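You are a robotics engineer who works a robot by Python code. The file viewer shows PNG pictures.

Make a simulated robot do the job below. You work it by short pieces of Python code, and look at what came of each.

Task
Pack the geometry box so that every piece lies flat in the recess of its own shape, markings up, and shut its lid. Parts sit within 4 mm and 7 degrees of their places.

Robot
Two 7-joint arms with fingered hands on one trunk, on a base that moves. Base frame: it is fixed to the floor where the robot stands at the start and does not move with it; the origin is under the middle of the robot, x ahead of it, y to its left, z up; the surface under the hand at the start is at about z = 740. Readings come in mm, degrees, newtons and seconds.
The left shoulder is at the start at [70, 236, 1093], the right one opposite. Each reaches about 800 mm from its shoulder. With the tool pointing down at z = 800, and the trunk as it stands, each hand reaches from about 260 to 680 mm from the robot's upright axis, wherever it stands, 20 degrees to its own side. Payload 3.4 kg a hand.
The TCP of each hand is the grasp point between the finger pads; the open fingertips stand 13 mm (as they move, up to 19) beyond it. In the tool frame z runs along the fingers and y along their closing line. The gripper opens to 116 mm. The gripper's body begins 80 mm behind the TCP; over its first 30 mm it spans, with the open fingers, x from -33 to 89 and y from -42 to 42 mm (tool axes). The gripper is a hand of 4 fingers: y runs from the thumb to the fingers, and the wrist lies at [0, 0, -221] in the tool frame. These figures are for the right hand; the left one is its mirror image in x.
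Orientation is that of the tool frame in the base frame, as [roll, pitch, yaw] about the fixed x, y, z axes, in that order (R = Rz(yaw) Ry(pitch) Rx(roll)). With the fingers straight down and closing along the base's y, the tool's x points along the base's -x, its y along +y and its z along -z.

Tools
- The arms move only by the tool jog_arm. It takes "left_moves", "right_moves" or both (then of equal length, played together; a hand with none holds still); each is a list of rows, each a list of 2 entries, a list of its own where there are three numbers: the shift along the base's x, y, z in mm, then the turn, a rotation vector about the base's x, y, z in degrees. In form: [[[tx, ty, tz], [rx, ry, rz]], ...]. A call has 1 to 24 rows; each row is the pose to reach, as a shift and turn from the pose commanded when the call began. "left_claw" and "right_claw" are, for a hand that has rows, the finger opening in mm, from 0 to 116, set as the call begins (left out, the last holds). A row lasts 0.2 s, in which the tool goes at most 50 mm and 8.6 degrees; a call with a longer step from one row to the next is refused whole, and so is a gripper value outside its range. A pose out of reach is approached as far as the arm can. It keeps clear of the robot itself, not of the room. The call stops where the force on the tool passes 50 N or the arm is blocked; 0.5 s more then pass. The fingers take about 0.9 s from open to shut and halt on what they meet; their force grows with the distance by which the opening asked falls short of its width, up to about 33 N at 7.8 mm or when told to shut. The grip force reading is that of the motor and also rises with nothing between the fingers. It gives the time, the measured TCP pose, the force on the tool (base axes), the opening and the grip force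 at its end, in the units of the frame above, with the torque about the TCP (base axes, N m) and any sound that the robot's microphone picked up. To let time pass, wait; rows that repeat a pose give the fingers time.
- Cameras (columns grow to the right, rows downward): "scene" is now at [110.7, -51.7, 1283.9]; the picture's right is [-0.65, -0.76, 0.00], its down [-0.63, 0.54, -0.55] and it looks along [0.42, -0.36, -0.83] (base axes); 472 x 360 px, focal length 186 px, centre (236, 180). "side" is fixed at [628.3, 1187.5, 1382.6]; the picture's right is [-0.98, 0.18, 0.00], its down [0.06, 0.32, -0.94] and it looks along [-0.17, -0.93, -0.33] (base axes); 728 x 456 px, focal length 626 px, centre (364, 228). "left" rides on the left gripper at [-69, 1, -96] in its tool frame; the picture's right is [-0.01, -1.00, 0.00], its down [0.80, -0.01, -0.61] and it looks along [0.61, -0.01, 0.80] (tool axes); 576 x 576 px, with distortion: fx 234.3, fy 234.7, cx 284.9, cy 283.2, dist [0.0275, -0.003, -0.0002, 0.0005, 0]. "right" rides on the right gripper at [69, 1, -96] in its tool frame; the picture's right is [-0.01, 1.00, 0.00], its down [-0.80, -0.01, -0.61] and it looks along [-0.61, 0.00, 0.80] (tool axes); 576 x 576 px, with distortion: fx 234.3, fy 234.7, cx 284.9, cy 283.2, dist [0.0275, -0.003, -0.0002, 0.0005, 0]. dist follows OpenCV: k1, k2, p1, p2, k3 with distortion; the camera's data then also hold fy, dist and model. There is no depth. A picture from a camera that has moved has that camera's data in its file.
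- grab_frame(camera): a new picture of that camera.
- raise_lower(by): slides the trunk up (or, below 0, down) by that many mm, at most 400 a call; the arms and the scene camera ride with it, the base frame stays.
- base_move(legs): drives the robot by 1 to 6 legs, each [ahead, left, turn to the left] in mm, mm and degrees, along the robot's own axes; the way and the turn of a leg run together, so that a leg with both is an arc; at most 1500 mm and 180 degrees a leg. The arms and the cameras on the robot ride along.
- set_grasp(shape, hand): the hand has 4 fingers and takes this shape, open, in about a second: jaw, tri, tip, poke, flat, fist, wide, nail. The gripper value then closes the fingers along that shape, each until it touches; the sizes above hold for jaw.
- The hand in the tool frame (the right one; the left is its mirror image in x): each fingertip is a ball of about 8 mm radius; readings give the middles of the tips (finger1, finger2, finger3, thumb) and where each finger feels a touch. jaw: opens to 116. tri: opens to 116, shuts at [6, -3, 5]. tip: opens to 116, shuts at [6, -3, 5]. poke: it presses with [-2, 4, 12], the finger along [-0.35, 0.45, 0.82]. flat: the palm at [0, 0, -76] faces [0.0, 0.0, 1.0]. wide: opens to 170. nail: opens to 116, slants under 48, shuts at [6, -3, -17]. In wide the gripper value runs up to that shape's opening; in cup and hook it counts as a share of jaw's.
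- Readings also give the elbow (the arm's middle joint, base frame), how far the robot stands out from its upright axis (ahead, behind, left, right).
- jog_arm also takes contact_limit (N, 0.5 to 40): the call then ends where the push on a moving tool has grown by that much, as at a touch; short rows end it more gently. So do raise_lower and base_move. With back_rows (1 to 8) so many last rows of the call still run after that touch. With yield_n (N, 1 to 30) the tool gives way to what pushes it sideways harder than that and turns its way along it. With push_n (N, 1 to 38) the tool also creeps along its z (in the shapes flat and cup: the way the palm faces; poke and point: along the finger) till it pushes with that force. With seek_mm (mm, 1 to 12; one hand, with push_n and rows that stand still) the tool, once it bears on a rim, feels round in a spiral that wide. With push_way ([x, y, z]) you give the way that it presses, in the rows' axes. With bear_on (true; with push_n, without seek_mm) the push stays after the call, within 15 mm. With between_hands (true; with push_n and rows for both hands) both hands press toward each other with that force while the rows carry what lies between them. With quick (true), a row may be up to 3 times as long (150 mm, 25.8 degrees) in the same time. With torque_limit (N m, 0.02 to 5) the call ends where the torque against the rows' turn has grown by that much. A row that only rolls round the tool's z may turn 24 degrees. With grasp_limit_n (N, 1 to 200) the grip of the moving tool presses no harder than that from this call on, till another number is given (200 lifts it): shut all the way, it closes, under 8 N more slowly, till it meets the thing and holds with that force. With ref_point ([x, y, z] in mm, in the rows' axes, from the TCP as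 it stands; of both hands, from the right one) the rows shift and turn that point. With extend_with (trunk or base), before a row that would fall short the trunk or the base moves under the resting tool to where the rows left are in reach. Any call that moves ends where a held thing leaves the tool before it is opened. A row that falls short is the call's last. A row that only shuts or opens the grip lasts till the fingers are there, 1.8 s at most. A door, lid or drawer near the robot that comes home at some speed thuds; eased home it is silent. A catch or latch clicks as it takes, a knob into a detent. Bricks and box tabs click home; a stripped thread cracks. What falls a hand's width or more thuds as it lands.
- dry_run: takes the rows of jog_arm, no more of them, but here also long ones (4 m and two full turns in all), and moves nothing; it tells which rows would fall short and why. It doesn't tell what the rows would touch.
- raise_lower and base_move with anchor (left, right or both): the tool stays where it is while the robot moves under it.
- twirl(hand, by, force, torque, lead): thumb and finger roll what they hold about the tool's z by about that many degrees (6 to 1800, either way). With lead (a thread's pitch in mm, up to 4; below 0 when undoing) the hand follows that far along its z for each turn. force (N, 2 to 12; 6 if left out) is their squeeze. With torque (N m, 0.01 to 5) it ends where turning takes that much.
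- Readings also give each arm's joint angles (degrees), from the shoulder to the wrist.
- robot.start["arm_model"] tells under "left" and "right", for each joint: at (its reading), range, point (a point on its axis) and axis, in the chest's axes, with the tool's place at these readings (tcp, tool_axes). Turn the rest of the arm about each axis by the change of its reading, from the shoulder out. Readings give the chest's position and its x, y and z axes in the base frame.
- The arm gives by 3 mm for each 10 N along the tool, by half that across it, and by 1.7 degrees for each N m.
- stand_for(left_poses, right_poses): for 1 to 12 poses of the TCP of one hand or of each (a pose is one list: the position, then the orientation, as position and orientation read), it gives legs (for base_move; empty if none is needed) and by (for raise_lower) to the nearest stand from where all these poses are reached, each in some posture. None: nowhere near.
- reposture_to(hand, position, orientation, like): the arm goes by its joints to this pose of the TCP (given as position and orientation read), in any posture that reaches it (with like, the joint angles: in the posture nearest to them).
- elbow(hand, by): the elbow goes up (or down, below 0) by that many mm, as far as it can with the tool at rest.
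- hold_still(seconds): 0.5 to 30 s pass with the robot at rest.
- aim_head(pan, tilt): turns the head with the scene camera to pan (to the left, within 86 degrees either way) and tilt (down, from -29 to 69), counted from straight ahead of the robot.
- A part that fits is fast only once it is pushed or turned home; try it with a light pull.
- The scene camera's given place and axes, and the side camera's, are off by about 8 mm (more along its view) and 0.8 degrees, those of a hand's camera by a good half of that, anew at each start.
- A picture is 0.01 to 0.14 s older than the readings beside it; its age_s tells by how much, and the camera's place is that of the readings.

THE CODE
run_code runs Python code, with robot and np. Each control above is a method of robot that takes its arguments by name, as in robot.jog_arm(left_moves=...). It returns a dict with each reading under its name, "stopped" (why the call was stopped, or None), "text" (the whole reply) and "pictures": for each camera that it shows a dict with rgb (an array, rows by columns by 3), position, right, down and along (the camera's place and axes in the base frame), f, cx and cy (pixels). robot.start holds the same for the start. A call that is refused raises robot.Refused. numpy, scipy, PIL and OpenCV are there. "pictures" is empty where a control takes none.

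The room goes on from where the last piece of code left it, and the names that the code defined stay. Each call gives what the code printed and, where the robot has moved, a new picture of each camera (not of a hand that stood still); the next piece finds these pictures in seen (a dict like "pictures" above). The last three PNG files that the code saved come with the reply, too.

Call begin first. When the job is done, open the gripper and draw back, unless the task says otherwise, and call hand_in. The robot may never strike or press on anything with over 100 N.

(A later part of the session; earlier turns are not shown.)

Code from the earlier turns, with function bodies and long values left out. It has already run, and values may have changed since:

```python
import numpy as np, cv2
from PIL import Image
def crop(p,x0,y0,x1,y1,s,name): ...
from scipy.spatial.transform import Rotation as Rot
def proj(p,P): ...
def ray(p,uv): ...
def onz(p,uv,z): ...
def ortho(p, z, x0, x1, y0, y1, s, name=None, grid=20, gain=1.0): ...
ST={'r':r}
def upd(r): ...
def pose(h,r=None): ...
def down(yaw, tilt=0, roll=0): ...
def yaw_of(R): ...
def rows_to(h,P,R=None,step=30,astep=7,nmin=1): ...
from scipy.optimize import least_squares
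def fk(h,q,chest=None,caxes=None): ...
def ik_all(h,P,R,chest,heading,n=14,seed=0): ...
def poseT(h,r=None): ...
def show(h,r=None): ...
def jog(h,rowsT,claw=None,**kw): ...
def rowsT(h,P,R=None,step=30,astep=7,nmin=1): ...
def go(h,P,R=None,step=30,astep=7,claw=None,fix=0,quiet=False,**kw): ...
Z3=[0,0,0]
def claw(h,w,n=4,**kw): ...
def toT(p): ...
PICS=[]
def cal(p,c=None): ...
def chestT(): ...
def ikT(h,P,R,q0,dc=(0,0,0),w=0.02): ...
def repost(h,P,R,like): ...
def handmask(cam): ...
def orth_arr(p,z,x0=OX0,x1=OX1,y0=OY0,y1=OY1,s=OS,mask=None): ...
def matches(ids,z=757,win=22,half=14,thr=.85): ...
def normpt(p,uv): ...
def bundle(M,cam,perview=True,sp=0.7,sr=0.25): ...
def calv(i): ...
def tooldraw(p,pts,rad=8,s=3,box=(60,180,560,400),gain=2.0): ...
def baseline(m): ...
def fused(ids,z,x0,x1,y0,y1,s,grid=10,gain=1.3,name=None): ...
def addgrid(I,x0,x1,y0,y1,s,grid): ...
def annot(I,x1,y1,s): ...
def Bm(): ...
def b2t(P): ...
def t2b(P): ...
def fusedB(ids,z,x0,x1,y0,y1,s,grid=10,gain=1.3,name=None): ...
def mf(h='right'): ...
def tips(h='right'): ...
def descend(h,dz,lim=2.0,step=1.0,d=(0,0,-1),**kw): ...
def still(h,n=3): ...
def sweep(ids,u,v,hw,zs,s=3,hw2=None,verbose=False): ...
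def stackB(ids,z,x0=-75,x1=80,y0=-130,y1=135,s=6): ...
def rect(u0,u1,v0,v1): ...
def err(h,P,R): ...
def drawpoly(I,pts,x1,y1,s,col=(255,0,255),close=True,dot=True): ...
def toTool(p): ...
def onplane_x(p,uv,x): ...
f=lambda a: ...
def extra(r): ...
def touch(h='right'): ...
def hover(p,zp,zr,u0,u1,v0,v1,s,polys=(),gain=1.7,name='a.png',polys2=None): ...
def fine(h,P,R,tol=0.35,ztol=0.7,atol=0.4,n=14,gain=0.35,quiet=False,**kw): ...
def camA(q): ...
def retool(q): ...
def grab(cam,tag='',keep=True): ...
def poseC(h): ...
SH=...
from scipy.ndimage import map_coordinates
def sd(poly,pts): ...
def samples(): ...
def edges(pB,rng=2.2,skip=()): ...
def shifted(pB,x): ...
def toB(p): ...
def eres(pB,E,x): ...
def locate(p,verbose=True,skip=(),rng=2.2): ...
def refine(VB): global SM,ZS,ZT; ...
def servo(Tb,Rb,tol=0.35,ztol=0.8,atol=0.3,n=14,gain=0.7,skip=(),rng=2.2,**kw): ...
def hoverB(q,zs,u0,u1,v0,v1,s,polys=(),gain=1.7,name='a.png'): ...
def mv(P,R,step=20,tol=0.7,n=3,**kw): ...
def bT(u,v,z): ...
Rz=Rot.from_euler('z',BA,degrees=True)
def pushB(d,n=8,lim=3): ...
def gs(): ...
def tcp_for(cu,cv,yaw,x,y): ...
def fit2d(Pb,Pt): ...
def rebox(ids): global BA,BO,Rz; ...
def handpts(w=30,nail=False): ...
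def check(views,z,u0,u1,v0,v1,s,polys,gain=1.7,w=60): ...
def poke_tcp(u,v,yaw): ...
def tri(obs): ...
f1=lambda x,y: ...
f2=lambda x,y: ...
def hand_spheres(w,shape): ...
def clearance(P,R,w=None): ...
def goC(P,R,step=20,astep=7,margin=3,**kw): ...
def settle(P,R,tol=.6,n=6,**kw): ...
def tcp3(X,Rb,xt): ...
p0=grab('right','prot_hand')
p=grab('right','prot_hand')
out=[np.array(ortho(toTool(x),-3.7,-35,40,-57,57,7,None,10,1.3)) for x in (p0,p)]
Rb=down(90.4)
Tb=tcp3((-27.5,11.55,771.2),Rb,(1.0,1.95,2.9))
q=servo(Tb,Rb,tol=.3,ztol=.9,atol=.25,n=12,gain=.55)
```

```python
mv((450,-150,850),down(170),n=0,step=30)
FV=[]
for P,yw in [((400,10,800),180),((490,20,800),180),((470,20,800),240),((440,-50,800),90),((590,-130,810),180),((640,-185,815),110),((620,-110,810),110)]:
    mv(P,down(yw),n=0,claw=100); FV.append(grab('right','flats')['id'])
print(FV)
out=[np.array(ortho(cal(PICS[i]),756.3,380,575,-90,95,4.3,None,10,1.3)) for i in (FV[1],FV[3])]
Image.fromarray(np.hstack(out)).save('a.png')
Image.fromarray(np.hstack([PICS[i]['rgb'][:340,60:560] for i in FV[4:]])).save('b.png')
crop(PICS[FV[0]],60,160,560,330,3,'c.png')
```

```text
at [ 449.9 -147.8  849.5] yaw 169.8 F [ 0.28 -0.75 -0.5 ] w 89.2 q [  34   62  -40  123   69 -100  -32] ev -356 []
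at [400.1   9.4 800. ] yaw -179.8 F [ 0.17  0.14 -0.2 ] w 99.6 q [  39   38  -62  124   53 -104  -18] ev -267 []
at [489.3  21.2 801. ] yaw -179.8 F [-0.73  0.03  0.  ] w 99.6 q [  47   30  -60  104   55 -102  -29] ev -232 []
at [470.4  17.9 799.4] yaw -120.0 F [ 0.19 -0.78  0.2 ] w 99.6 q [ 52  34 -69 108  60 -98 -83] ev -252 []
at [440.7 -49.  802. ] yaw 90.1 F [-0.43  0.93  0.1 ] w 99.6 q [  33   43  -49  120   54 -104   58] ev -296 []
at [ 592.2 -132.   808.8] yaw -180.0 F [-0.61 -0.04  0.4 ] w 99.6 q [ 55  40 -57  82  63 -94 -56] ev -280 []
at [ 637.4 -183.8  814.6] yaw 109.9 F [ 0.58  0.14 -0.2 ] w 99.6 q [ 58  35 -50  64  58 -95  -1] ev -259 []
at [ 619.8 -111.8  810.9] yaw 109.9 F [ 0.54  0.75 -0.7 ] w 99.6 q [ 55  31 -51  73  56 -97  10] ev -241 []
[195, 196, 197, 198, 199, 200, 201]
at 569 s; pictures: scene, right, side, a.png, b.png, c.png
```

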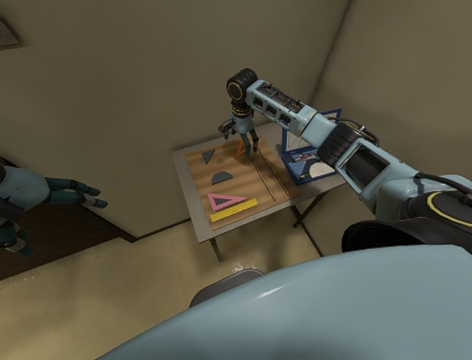

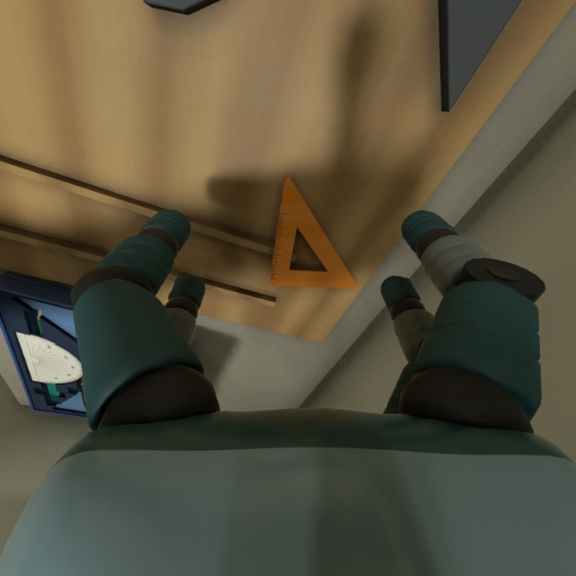

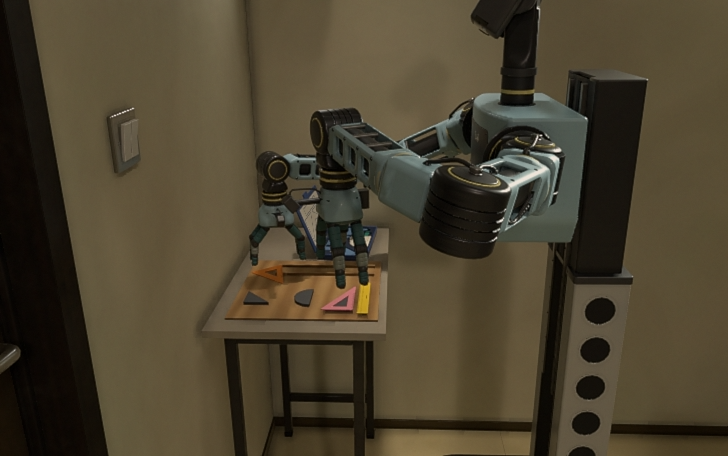

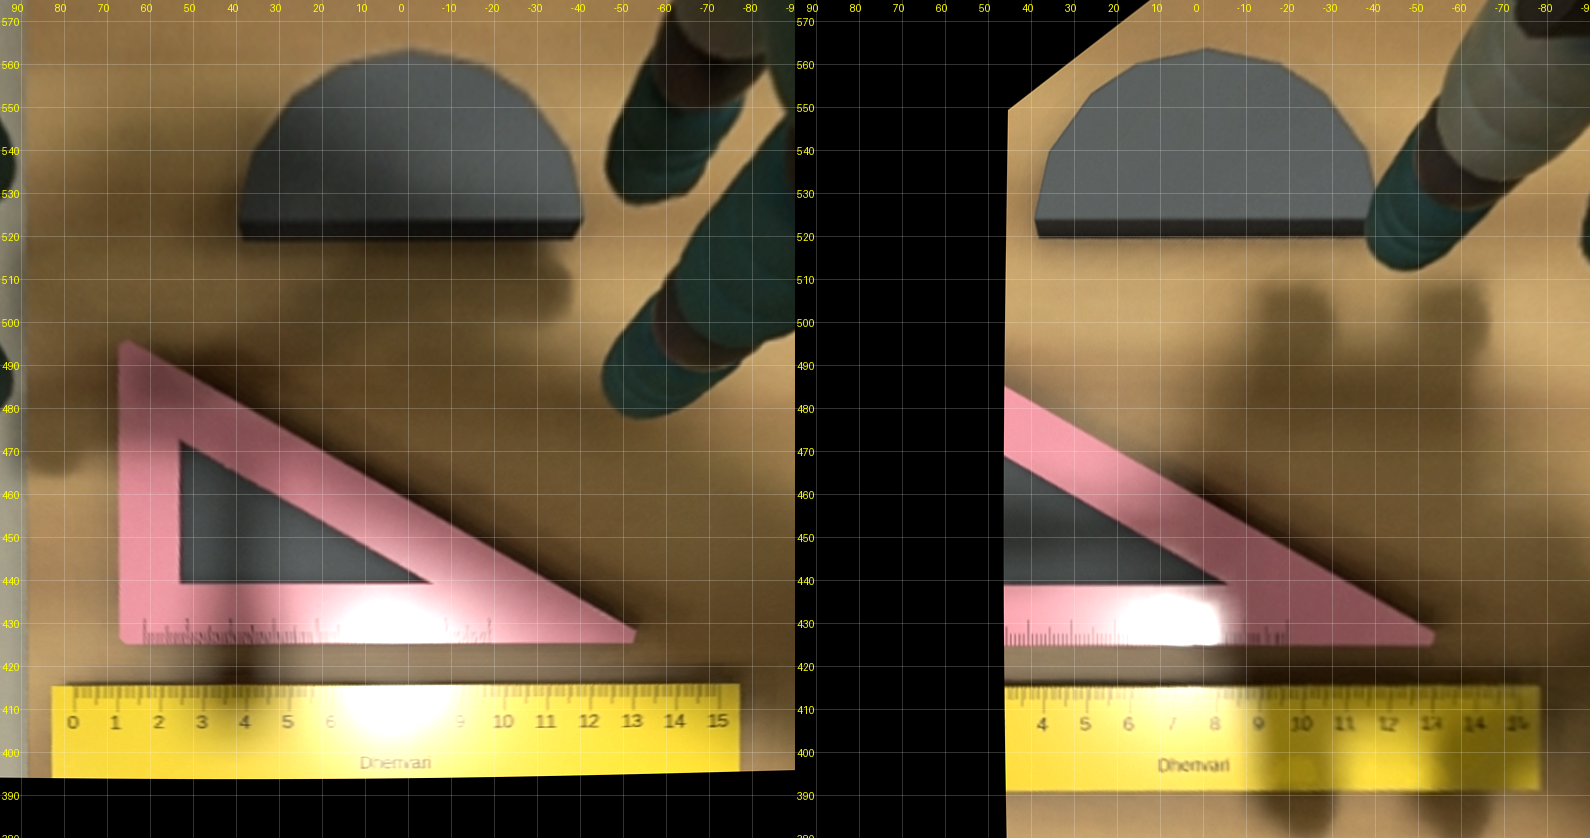

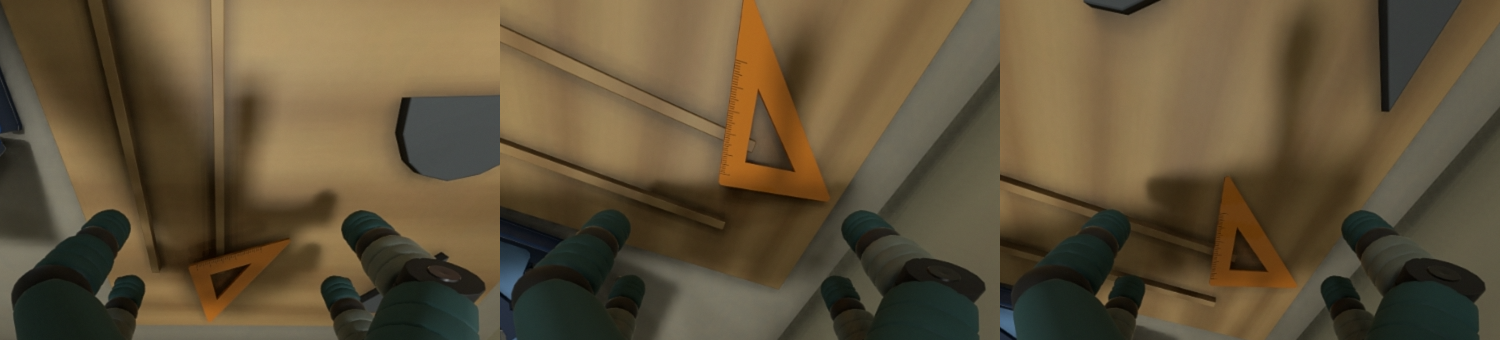

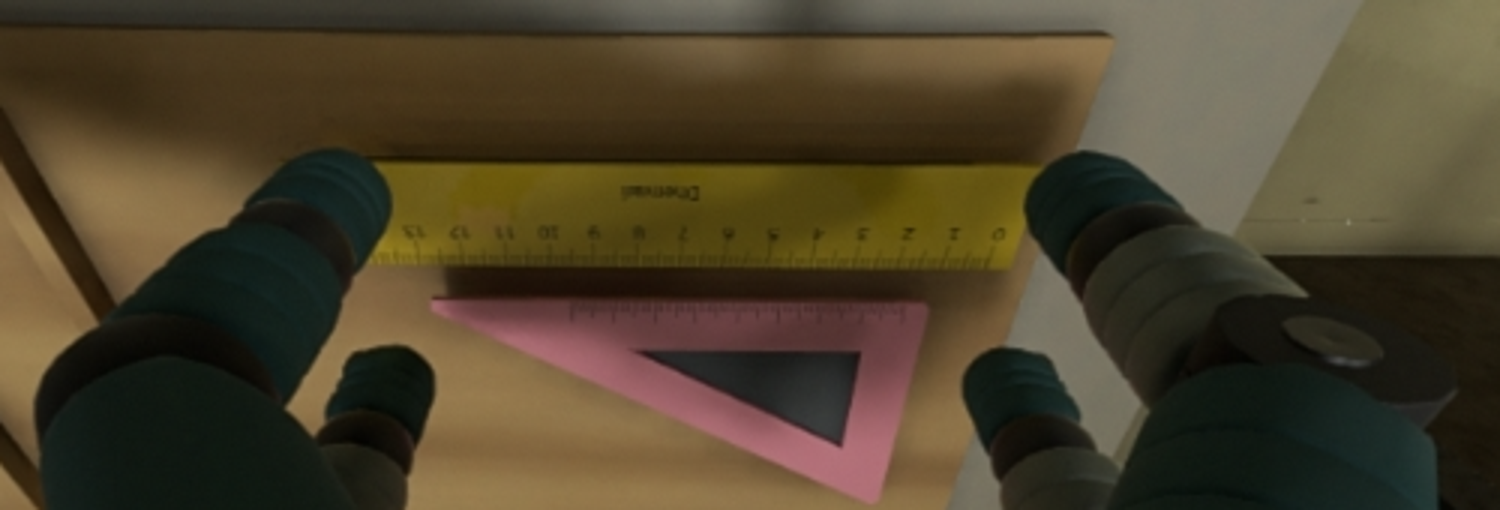

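```python
mv((470,20,850),down(200),n=0,step=30)
r=upd(robot.set_grasp(shape='poke',hand='right')); still('right',4); TH=tips()[3].copy(); print(tips().tolist())
t=poke_tcp(430,80,200); P=np.array([t[0],t[1],762.0])
mv(P+[0,0,14],down(200),n=0,step=20); settle(P+[0,0,14],down(200),n=3,tol=.8)
goC(P,down(200),step=3,contact_limit=2.5); settle(P,down(200),n=3,tol=.8); gs()
r=jog('right',[[[-1.5*(i+1),0,0],Z3] for i in range(10)],None,contact_limit=3); gs()
p0,R0=poseC('right'); print((p0+R0.apply(TH)).round(1))
jog('right',[[[2,0,0],Z3],[[3,0,10],Z3],[[3,0,25],Z3]])
mv((470,25,840),down(240),n=0)
r=upd(robot.set_grasp(shape='nail',hand='right'))
mv((470,30,800),down(200),n=0); p=grab('right','pink')
ortho(p,756.3,375,505,-90,95,7,'a.png',10,1.3);
```

```text
at [468.7  20.2 847.8] yaw -160.0 F [-0.19 -0.05 -0.7 ] w 99.6 q [  57   34  -66  112   66 -103  -40] ev -249 []
[[19.3, 13.3, -21.0], [-19.5, 12.7, -21.3], [-19.2, -12.2, -20.5], [1.4, -0.4, 5.7]]
at [432.1  81.2 776.3] yaw -160.0 F [-0.14  0.17  0.7 ] w 0.1 q [ 51  24 -75 107  55 -97 -34] ev -208 []
  settle [[-0.9, -0.4, -0.3], [-0.9, -0.2, -0.4], [-0.9, -0.2, -0.4]]
  settle [[0.4, -0.9, 0.2], [-0.1, -0.6, -0.2]]
w 0.1 gf 0.0 F [ 0.07  0.3  -0.04] [] [[19.3, 13.3, -21.0], [-19.5, 12.7, -21.3], [-19.2, -12.2, -20.5], [1.4, -0.4, 5.7]]
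w 0.1 gf 0.1 F [-0.73 -0.38 -0.1 ] [] [[19.3, 13.3, -21.0], [-19.5, 12.7, -21.3], [-19.2, -12.2, -20.5], [1.4, -0.4, 5.7]]
[416.7  79.7 756.9]
at [470.5  24.5 839.3] yaw -119.9 F [-0.84  0.52  0.1 ] w 0.1 q [ 60  35 -72 111  68 -98 -79] ev -254 []
at [470.6  32.  801.6] yaw -159.9 F [ 0.75 -0.13  0.1 ] w 115.9 q [ 54  32 -70 107  61 -97 -42] ev -241 []
at 588 s; pictures: scene, right, side, a.png
```

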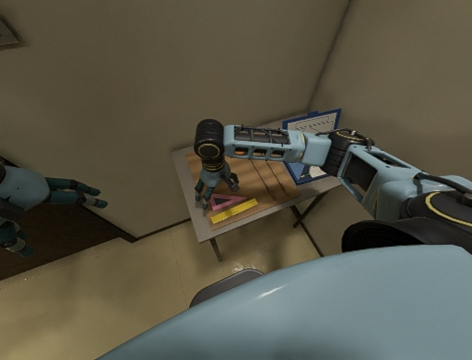

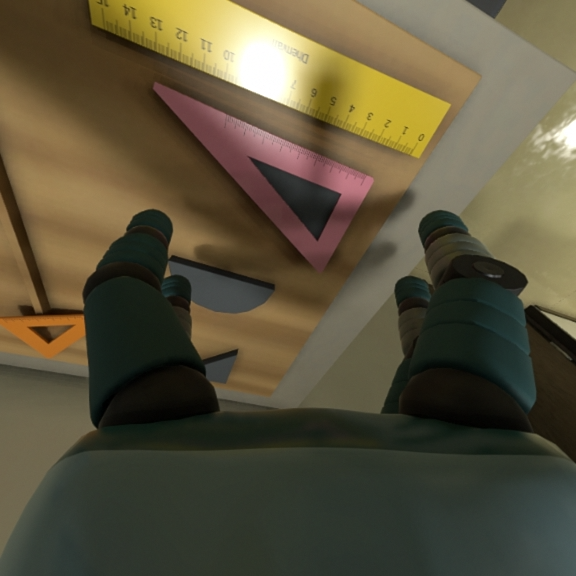

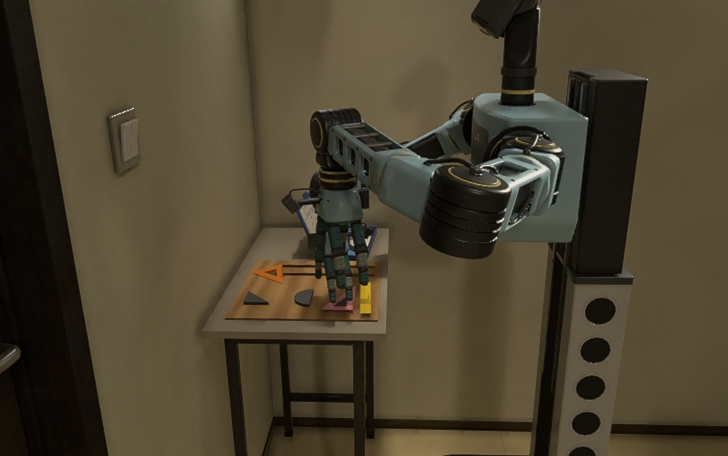

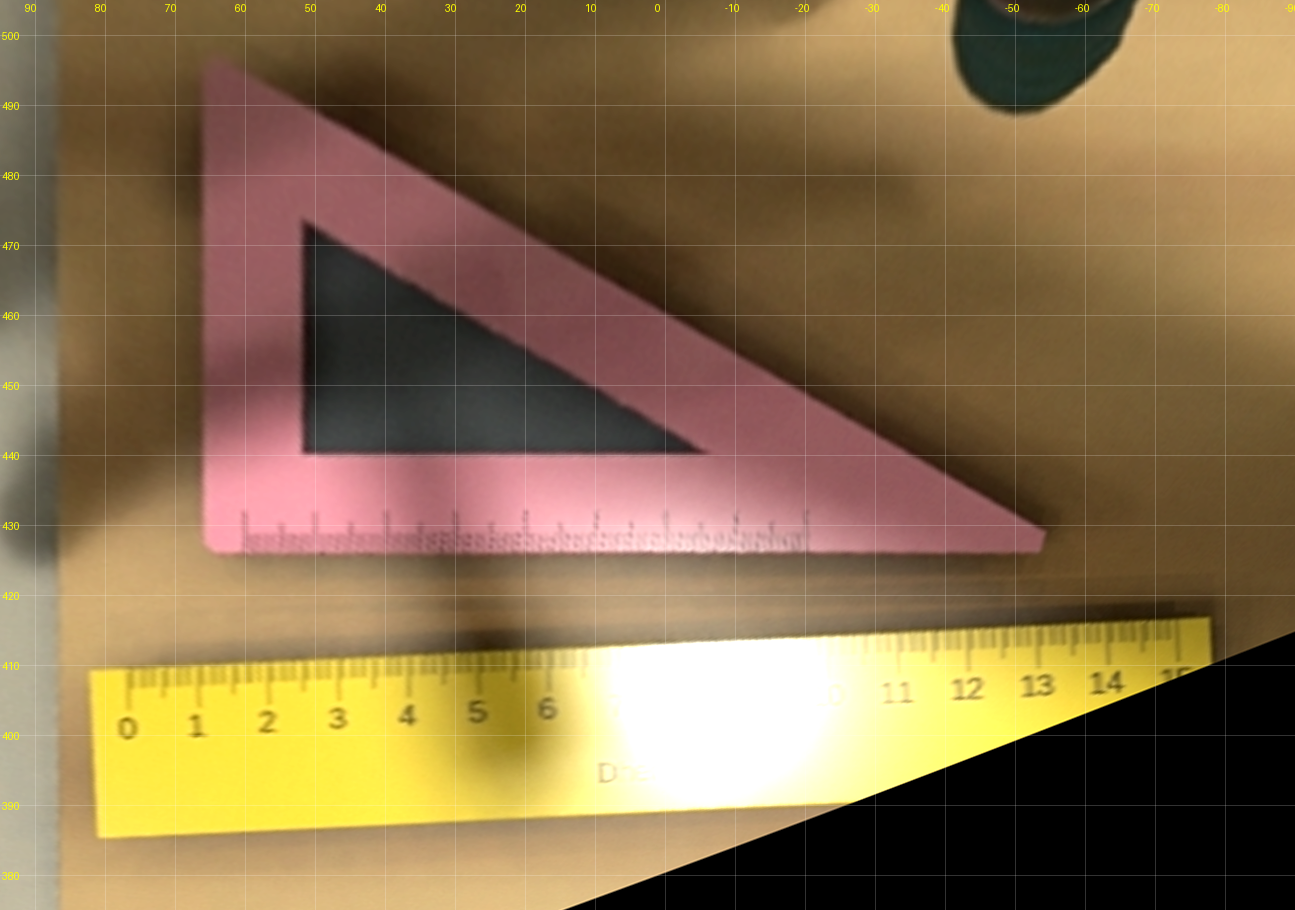

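```python
mv((460,30,840),down(200),n=0)
r=upd(robot.set_grasp(shape='poke',hand='right')); still('right',4); TH=tips()[3].copy(); print(tips().tolist())
t=poke_tcp(449,31,200); P=np.array([t[0],t[1],774.0])
mv(P,down(200),n=0,step=20); settle(P,down(200),n=3,tol=.8)
r=descend('right',8,1.3,step=.5); gs(); p0,R0=poseC('right'); print((p0+R0.apply(TH)).round(1))
r=jog('right',[[[1.0*(i+1),0,0],Z3] for i in range(11)],None,contact_limit=3); gs()
p0,R0=poseC('right'); print((p0+R0.apply(TH)).round(1))
jog('right',[[[-2,0,1],Z3],[[-3,0,10],Z3],[[-3,0,25],Z3]])
mv((470,30,840),down(200),n=0)
r=upd(robot.set_grasp(shape='jaw',hand='right'))
mv((470,30,800),down(200),n=0); p=grab('right','pink')
ortho(p,756.3,375,510,-90,95,7,'a.png',10,1.3);
```

```text
at [458.3  30.  839.8] yaw -159.9 F [ 1.07  0.26 -0.1 ] w 115.9 q [  57   33  -69  113   65 -102  -38] ev -247 []
[[18.4, 12.5, -21.3], [-18.7, 12.7, -21.4], [-19.4, -12.7, -20.6], [0.9, 0.5, 6.6]]
at [452.4  28.8 774.5] yaw -160.3 F [-0.19 -0.05 -0.5 ] w 0.1 q [ 51  34 -73 110  58 -94 -39] ev -249 []
  settle [[-2.3, 2.0, -0.5], [0.5, 1.7, -0.5], [-0.1, -0.8, 1.1]]
  > stopped in row 6 (right hand): the force on the tool changed by as much as was asked; the commanded pose now lies on the row's line, as far along as the tool got
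w 0.1 gf 0.0 F [0.17 0.56 2.1 ] ['right_touch: [-, -, -, [2.2, -0.6, 15.7]]'] [[18.4, 12.5, -21.3], [-18.7, 12.7, -21.4], [-19.4, -12.7, -20.6], [1.1, 0.9, 5.5]]
[449.7  32.3 765.5]
w 0.1 gf 0.1 F [-0.87  0.2   0.1 ] ['right_touch: [-, -, -, [1.9, -2.0, 15.5]]'] [[18.4, 12.5, -21.3], [-18.7, 12.7, -21.4], [-19.4, -12.7, -20.6], [0.8, -0.6, 5.6]]
[460.7  32.1 765.5]
at [471.   30.4 840.7] yaw -160.3 F [-0.46 -0.21 -0.6 ] w 0.1 q [  57   32  -68  110   65 -102  -40] ev -244 []
at [467.8  29.5 799.1] yaw -159.9 F [-0.32 -0.39 -0.5 ] w 116.0 q [ 54  32 -71 108  61 -97 -41] ev -245 []
at 604 s; pictures: scene, side, a.png
```

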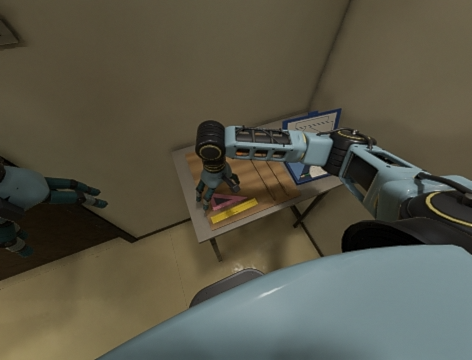

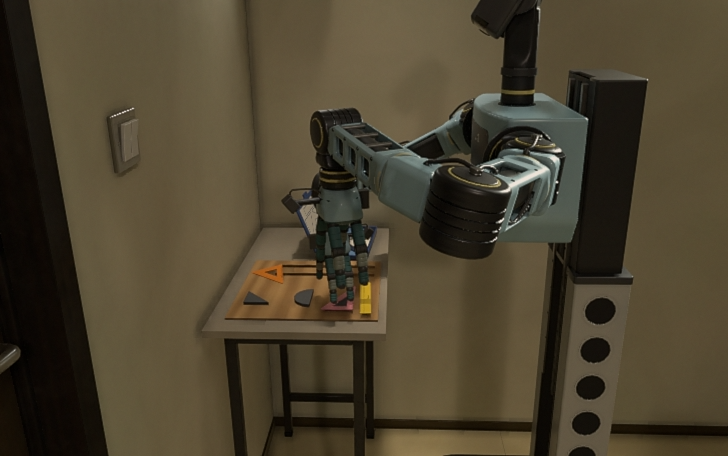

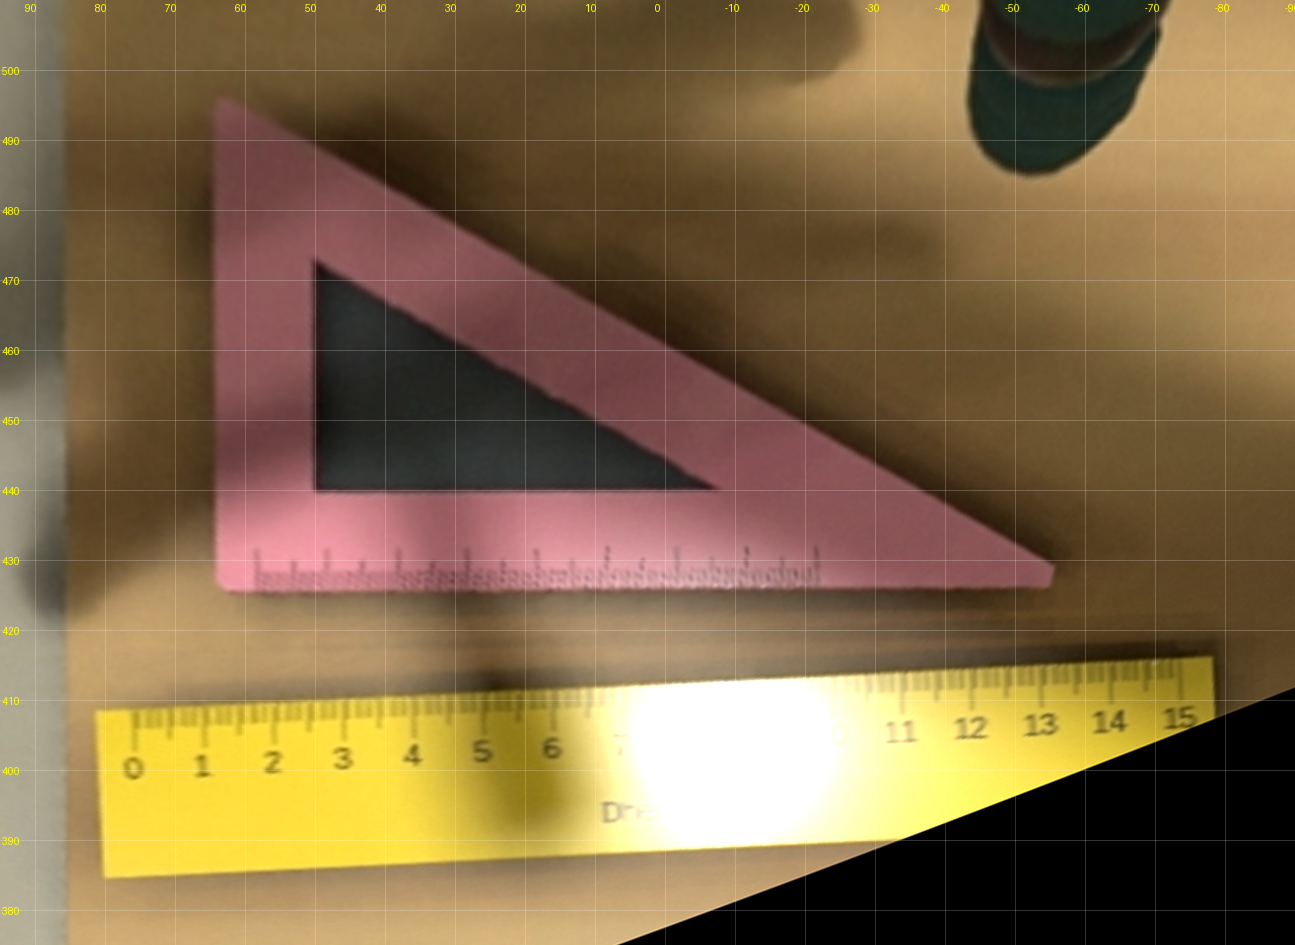

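```python
mv((460,30,840),down(200),n=0)
r=upd(robot.set_grasp(shape='poke',hand='right')); still('right',4); TH=tips()[3].copy()
t=poke_tcp(453,31.5,200); P=np.array([t[0],t[1],774.0])
mv(P,down(200),n=0,step=20); settle(P,down(200),n=3,tol=.8)
r=descend('right',8,1.3,step=.5); gs(); p0,R0=poseC('right'); b=p0+R0.apply(TH); print(b.round(1))
d=np.array([465.2,31.8])-b[:2]
r=jog('right',[[[d[0]*(i+1)/12,d[1]*(i+1)/12,0],Z3] for i in range(12)],None,contact_limit=3); gs()
p0,R0=poseC('right'); print((p0+R0.apply(TH)).round(1))
jog('right',[[[-2,0,1],Z3],[[-3,0,10],Z3],[[-3,0,25],Z3]])
mv((470,30,840),down(200),n=0)
r=upd(robot.set_grasp(shape='jaw',hand='right'))
mv((470,30,800),down(200),n=0); p=grab('right','pink')
ortho(p,756.5,375,510,-90,95,7,'a.png',10,1.3);
```

```text
at [461.6  28.6 838.8] yaw -159.9 F [ 0.36 -0.63 -0.4 ] w 116.0 q [  56   33  -68  112   65 -102  -39] ev -249 []
at [453.3  35.3 775.2] yaw -159.9 F [-0.39 -0.51 -0.5 ] w 0.0 q [ 51  32 -73 109  58 -95 -40] ev -242 []
  settle [[0.2, -3.6, -1.2], [0.2, -3.0, -0.8], [0.7, 1.0, -0.3]]
  > stopped in row 9 (right hand): the force on the tool changed by as much as was asked; the commanded pose now lies on the row's line, as far along as the tool got
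w 0.0 gf 0.0 F [-0.49 -0.53  0.7 ] ['right_touch: [-, -, -, [1.4, -0.9, 15.8]]'] [[19.2, 13.3, -21.3], [-18.8, 12.0, -20.6], [-19.7, -11.6, -20.8], [0.6, 1.5, 6.0]]
[451.4  32.5 764.4]
w 0.0 gf 0.0 F [0.39 0.51 0.1 ] [] [[19.2, 13.3, -21.3], [-18.8, 12.0, -20.6], [-19.7, -11.6, -20.8], [0.6, 1.5, 6.0]]
[464.6  30.3 764.8]
at [469.6  30.2 839.4] yaw -160.0 F [-0.26  0.25  0.9 ] w 0.0 q [  57   32  -67  110   64 -102  -40] ev -243 []
at [470.8  30.6 801.7] yaw -159.9 F [ 0.22 -0.05 -0.3 ] w 115.9 q [ 54  32 -70 107  60 -97 -42] ev -244 []
at 621 s; pictures: scene, side, a.png
```

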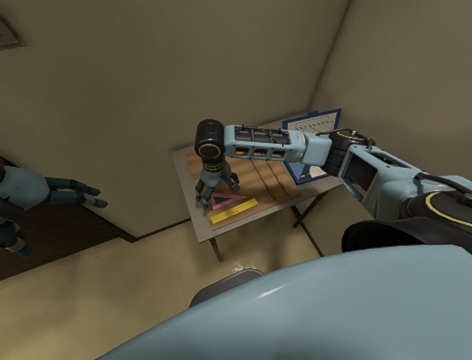

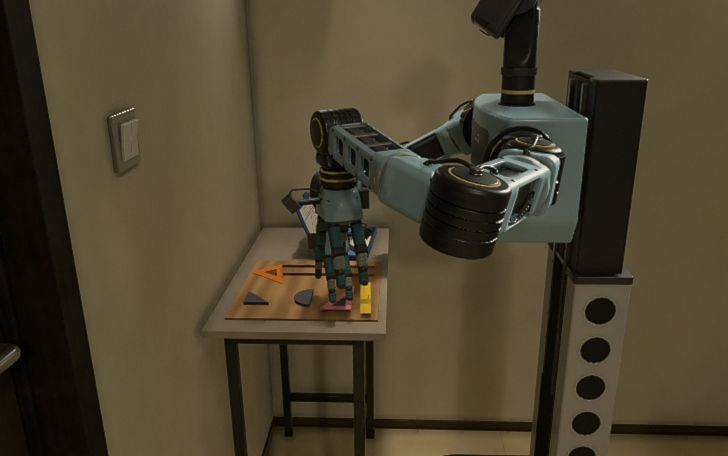

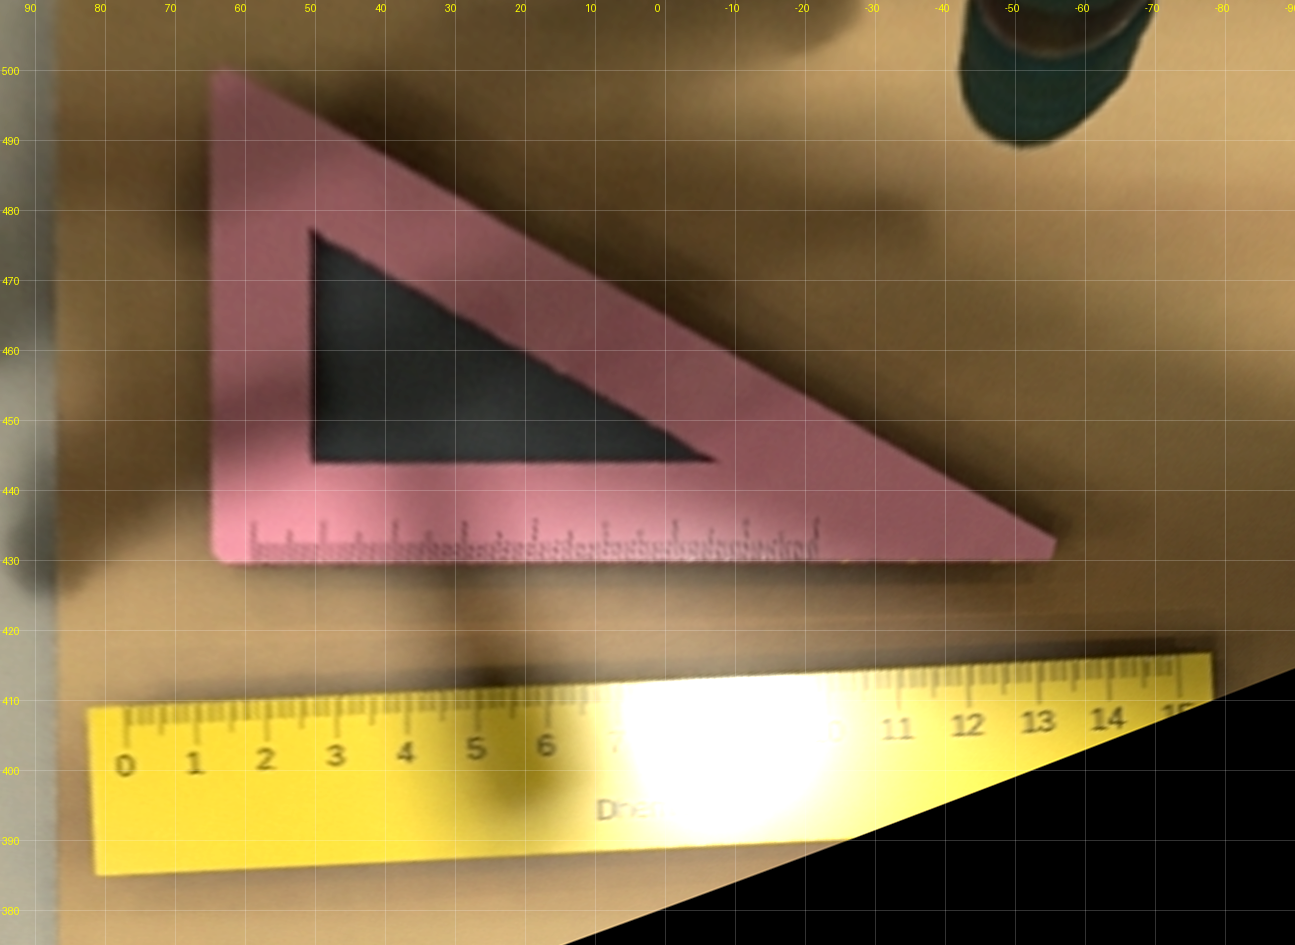

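```python
FM={'pink':[np.array([[1.8,0],[0,-2],[0,-120.3],[3.1,-120.8],[71.2,-2.7],[69.8,0]]),np.array([[14.3,-14.3],[47.7,-14.3],[14.3,-72.8]])]}
def flat_samples(model):
    P=[];N=[]
    for n_,q in enumerate(model):
        for k in range(len(q)):
            a,b=q[k],q[(k+1)%len(q)]; L=np.linalg.norm(b-a)
            if L<8: continue
            n=np.array([(b-a)[1],-(b-a)[0]])/L
            if (sd(q,[(a+b)/2+n*.5])[0]>0)!=(n_>0): n=-n
            for t in np.arange(3,L-2.9,1.5)/L: P.append(a+t*(b-a)); N.append(n)
    return np.array(P),np.array(N)
def pose3(x):  # x: u,v,z,yaw,rx,ry
    return np.array(x[:3]),Rot.from_rotvec([x[4],x[5],0],degrees=True)*Rot.from_euler('z',x[3],degrees=True)
COL={'pink':lambda c:c[0]>c[1]*1.2 and c[2]>c[1]*.95,'orange':lambda c:c[0]>c[1]*1.35 and c[2]<c[1]*.55,'ruler':lambda c:c[2]<c[1]*.5 and c[1]>c[0]*.75}
def flat_edges(p,nm,x,rng):
    P,N=flat_samples(FM[nm]); o,R=pose3(x); ts=np.arange(-rng-1.3,rng+1.31,.1)
    Q=P[:,None]+N[:,None]*ts[None,:,None]; Q=o+R.apply(np.concatenate([Q,np.zeros(Q.shape[:2]+(1,))],-1).reshape(-1,3)).reshape(len(P),-1,3)
    uv=proj(p,Q); im=p['rgb'].astype(float); C=np.stack([map_coordinates(im[...,c],[uv[...,1],uv[...,0]],order=1,cval=0) for c in range(3)],-1)
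    out=[]
    for i in np.nonzero((uv.min((1,2))>2)&(uv[...,0].max(1)<573)&(uv[...,1].max(1)<405))[0]:
        c=C[i]; c0=c[:8].mean(0)
        if not COL[nm](c0+1): continue
        dist=np.linalg.norm(c-c0,axis=1)/np.linalg.norm(c0)
        if dist[:9].max()>.07: continue
        k=np.argmax(dist>.13)
        if k==0 or k+10>=len(ts): continue
        m=dist[k:k+11].max(); ce=c[min(k+12,len(ts)-1)]
        if m<.2 or ce[1]>ce[0]*1.15: continue
        j=np.argmax(dist>m/2); f=(m/2-dist[j-1])/(dist[j]-dist[j-1]); out.append((P[i],N[i],uv[i,j-1]+(uv[i,j]-uv[i,j-1])*f))
    return out
def fitflat(ps,nm,x0,sig=(9,9,.01,9,.01,.01),verbose=True,rngs=(3.5,1.5)):
    ps=ps if isinstance(ps,list) else [ps]; x0=np.array(list(x0)+[0]*(6-len(x0)),float); x=x0.copy()
    for rng in rngs:
        Es=[(p,flat_edges(p,nm,x,rng)) for p in ps]; Es=[(p,np.array([e[0] for e in E]),np.array([e[1] for e in E]),ray(p,[e[2] for e in E])) for p,E in Es if E]
        def res(x):
            o,R=pose3(x); out=[]
            for p,P,N,d in Es:
                c=R.inv().apply(p['position']-o); d=R.inv().apply(d); X=c[:2]+d[:,:2]*(-c[2]/d[:,2])[:,None]; out.append(((X-P)*N).sum(1))
            return np.concatenate(out)
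        x=least_squares(lambda x:np.r_[np.arcsinh(res(x)/.2)*.6,(x-x0)/np.array(sig)],x,loss='soft_l1').x
    if verbose: print('  fit',nm,len(res(x)),x.round(2),'mad %.2f'%np.median(abs(res(x))))
    return x
def drawflat(I,nm,x,x1,y1,s):
    o,R=pose3(x)
    for q in FM[nm]: drawpoly(I,o+R.apply(np.c_[q,np.zeros(len(q))]),x1,y1,s,(0,255,255))
XP=fitflat(p,'pink',[429.5,64.8,756.5,.2]); fitflat(p,'pink',[429.5,64.8,756.5,.2],sig=(9,9,3,9,.01,.01))
def relservo(nm,X,off,dyaw,z,tol=.5,n=6,**kw):
    # off: place of the piece's origin in tool x,y
    L=[]
    for i in range(n):
        p=grab('right','rel'); X=fitflat(p,nm,X,verbose=False); yw=X[3]+dyaw
        t=tcp_for(X[0],X[1],yw,*off); d=np.r_[t,z]-p['tcp']; a=(down(yw)*p['R'].inv()).as_rotvec(degrees=True); L.append(np.r_[d,a[2]].round(1).tolist())
        if abs(d[:2]).max()<tol and abs(d[2])<1.2 and abs(a).max()<.6 or i==n-1: break
        r=jog('right',[[np.where(abs(d)<tol*.6,0,d*.5),np.where(abs(a)<.35,0,a*.6)]]*4,None,**kw)
    print('  rel',L); return p,X
mv((459.9,40.2,785),down(240.2),n=0,claw=54)
mv((459.9,40.2,772),down(240.2),n=0,step=6)
p,XP=relservo('pink',XP,(-6.2,38.6),240,771.5)
I=ortho(p,756.5,395,510,-65,95,7,None,10,1.4); drawflat(I,'pink',XP,510,95,7)
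def drawballs(I,p,x1,y1,s,T=None):
    th=np.linspace(0,2*np.pi,13)
    for t in (tips() if T is None else T):
        c=p['tcp']+p['R'].apply(t); drawpoly(I,c[:2]+8*np.c_[np.cos(th),np.sin(th)],x1,y1,s,(255,0,0))
drawballs(I,p,510,95,7); I.save('a.png')
```

```text
fit pink 294 [429.4   64.8  756.5    0.19   0.     0.  ] mad 0.10
  fit pink 295 [429.57  64.92 755.94   0.21  -0.     0.  ] mad 0.07
at [458.9  39.1 786.1] yaw -120.1 F [-0.3  -0.89 -0.1 ] w 52.8 q [ 56  32 -76 108  61 -93 -78] ev -243 []
at [459.4  40.3 770.3] yaw -119.8 F [-0.29 -0.07  0.1 ] w 54.3 q [ 55  32 -78 106  60 -91 -79] ev -239 []
  rel [[-0.9, -0.5, 1.2, -0.4], [-1.1, -0.2, 1.0, -0.4], [-0.5, 0.3, -0.4, 0.3]]
at 626 s; pictures: scene, right, side, a.png
```

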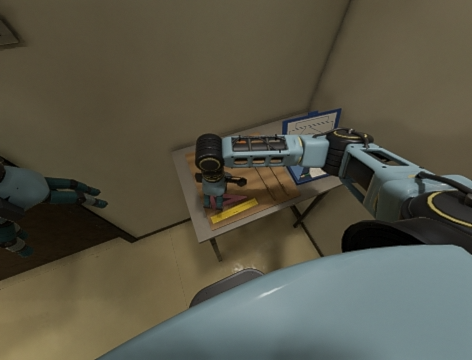

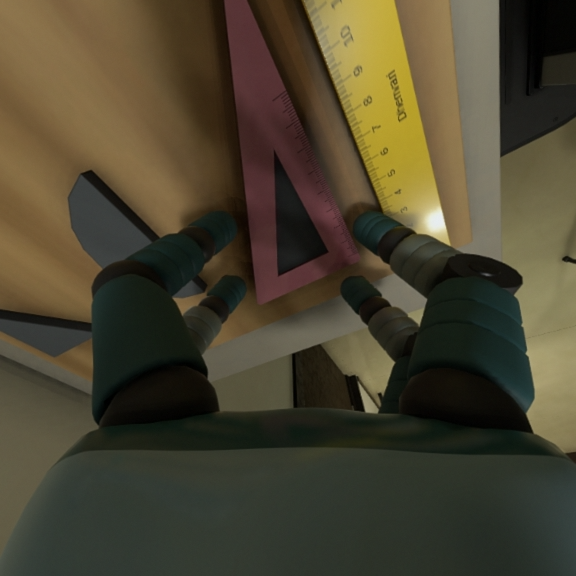

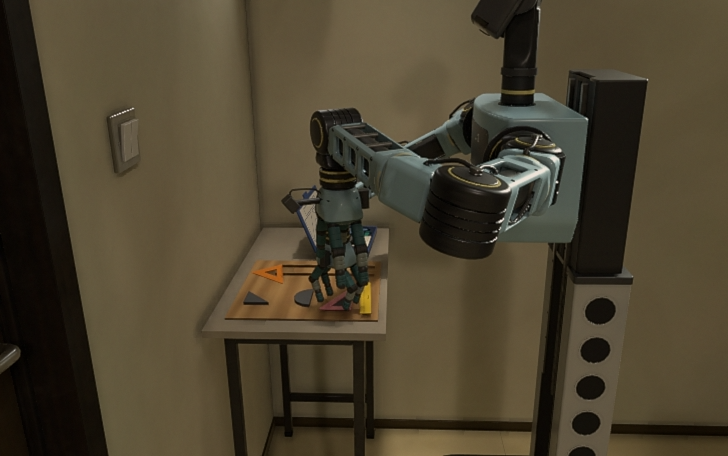

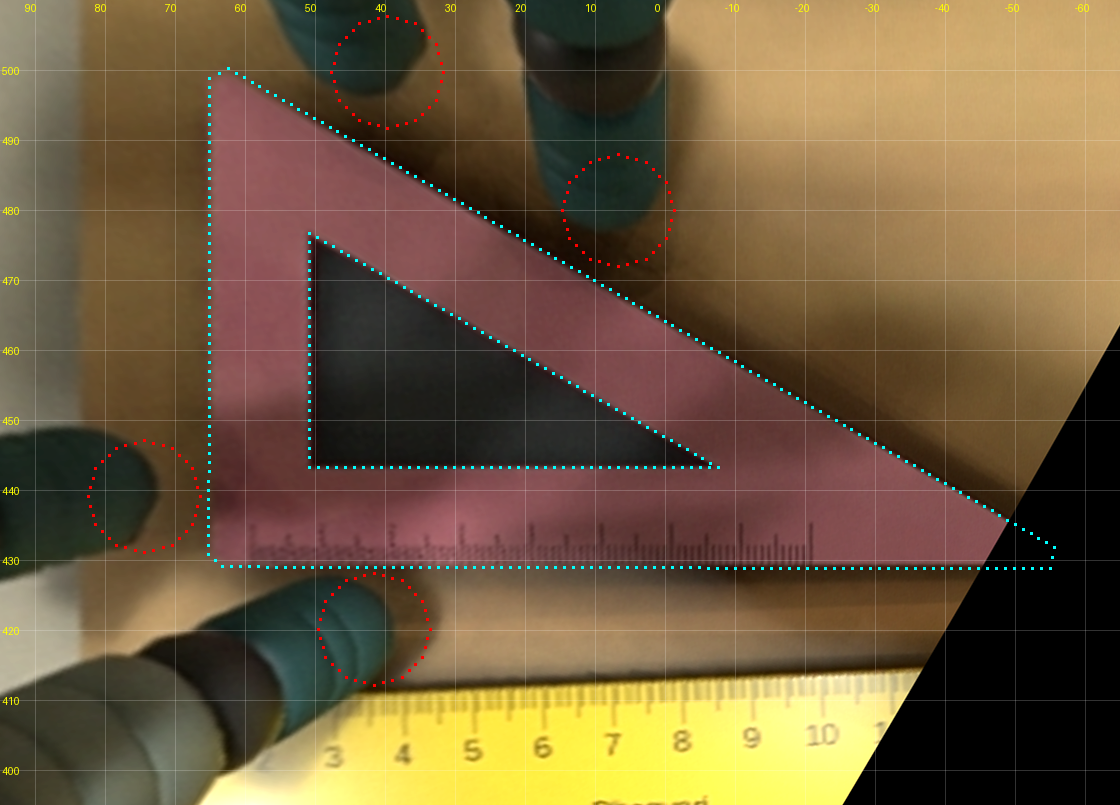

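```python
claw('right',53,4,grasp_limit_n=9); gs()
r=jog('right',[[[0,0,-z],Z3] for z in (2,4,6,8)],None,contact_limit=2); gs()
r=descend('right',6,1.2,step=.5); gs(); print(poseC('right')[0].round(1))
p=grab('right','pinkgrip'); X=fitflat(p,'pink',XP,sig=(9,9,2,9,1,1))
r=claw('right',44,5); gs()
p=grab('right','pinkgrip'); X=fitflat(toTool(p),'pink',[38.6,-7,-3.3,210],sig=(9,9,3,9,2,2))
```

```text
w 53.0 gf 0.0 F [-0.04 -0.14 -0.11] [] [[19.0, 34.4, 5.2], [-19.0, 35.2, 4.9], [-19.7, -34.7, 4.5], [18.7, -34.3, 3.3]]
w 53.0 gf 0.0 F [ 0.55 -0.59 -0.3 ] [] [[19.0, 34.4, 5.2], [-19.0, 35.2, 4.9], [-19.7, -34.7, 4.5], [18.7, -34.3, 3.3]]
w 53.0 gf 0.1 F [-0.54 -0.33  0.1 ] ['right_touch: [[17.6, 37.8, 13.4], -, [-18.6, -38.1, 13.5], -]'] [[19.0, 34.4, 5.2], [-19.0, 35.2, 4.9], [-19.7, -34.7, 4.5], [18.7, -34.3, 3.3]]
[459.2  40.8 759.1]
  fit pink 229 [428.85  65.79 755.08   0.23   0.31  -0.17] mad 0.05
w 44.9 gf 4.2 F [0.31 0.11 3.03] ['right_touch: [[16.1, 28.1, 8.4], [-13.1, 26.2, 4.7], [-18.9, -26.1, 8.2], [18.8, -25.7, 5.7]]'] [[19.3, 31.0, 4.9], [-19.1, 29.1, 3.7], [-19.2, -29.8, 4.0], [18.9, -31.2, 5.2]]
  fit pink 217 [ 39.1   -5.17  -4.09 212.28  -0.41  -0.09] mad 0.06
at 632 s; pictures: scene, right, side
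```

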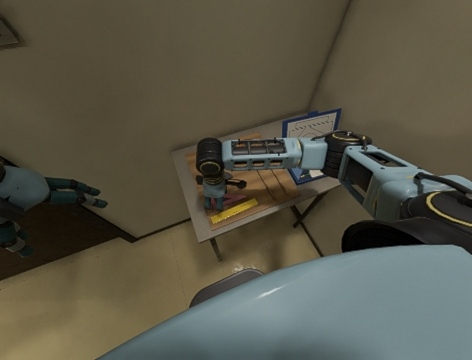

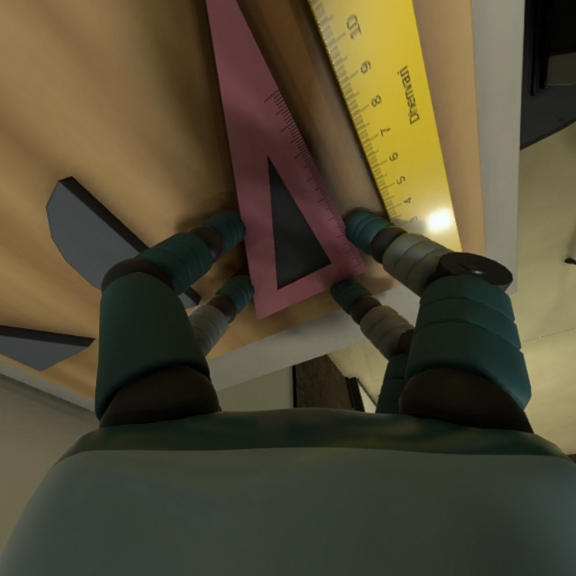

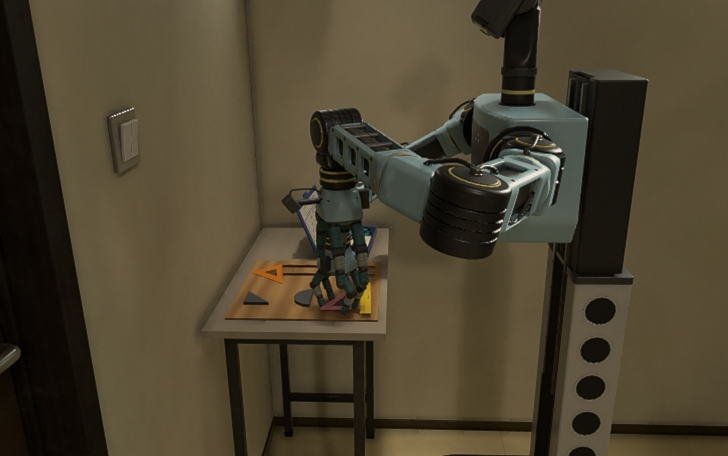

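```python
def inhand(nm,X):
    p=grab('right','inhand'); print('t',ST['r']['time'],end=''); return fitflat(toTool(p),nm,X,sig=(9,9,3,9,2,2))
r=jog('right',[[[0,0,z],Z3] for z in (2,4,6)]); gs(); X=inhand('pink',X)
r=still('right',8); X=inhand('pink',X)
r=still('right',8); gs(); X=inhand('pink',X); XH=X
```

```text
w 45.2 gf 4.5 F [-0.8  -0.09 -0.2 ] ['right_touch: [[15.8, 26.7, 4.8], [-12.4, 25.0, 3.9], [-17.9, -23.9, 3.5], [18.8, -23.7, 4.5]]'] [[19.8, 31.8, 4.2], [-18.8, 27.9, 4.6], [-18.8, -29.0, 3.7], [19.3, -30.5, 4.7]]
t 633.4  fit pink 214 [ 39.4   -5.08  -3.89 212.24  -0.51   0.09] mad 0.06
t 635.7  fit pink 210 [ 39.45  -4.86  -4.   212.59  -0.71   0.41] mad 0.05
w 45.5 gf 6.4 F [-0.17 -0.07 -0.02] ['right_touch: [[15.9, 26.6, 4.2], [-12.2, 24.4, 4.2], [-18.7, -23.1, 4.3], [18.8, -24.9, 3.8]]'] [[19.8, 31.8, 4.2], [-18.8, 27.9, 4.6], [-18.8, -29.0, 3.7], [19.0, -30.5, 3.4]]
t 637.9  fit pink 211 [ 39.32  -4.95  -3.75 212.46  -0.37  -0.05] mad 0.06
at 638 s; pictures: scene, right, side
```

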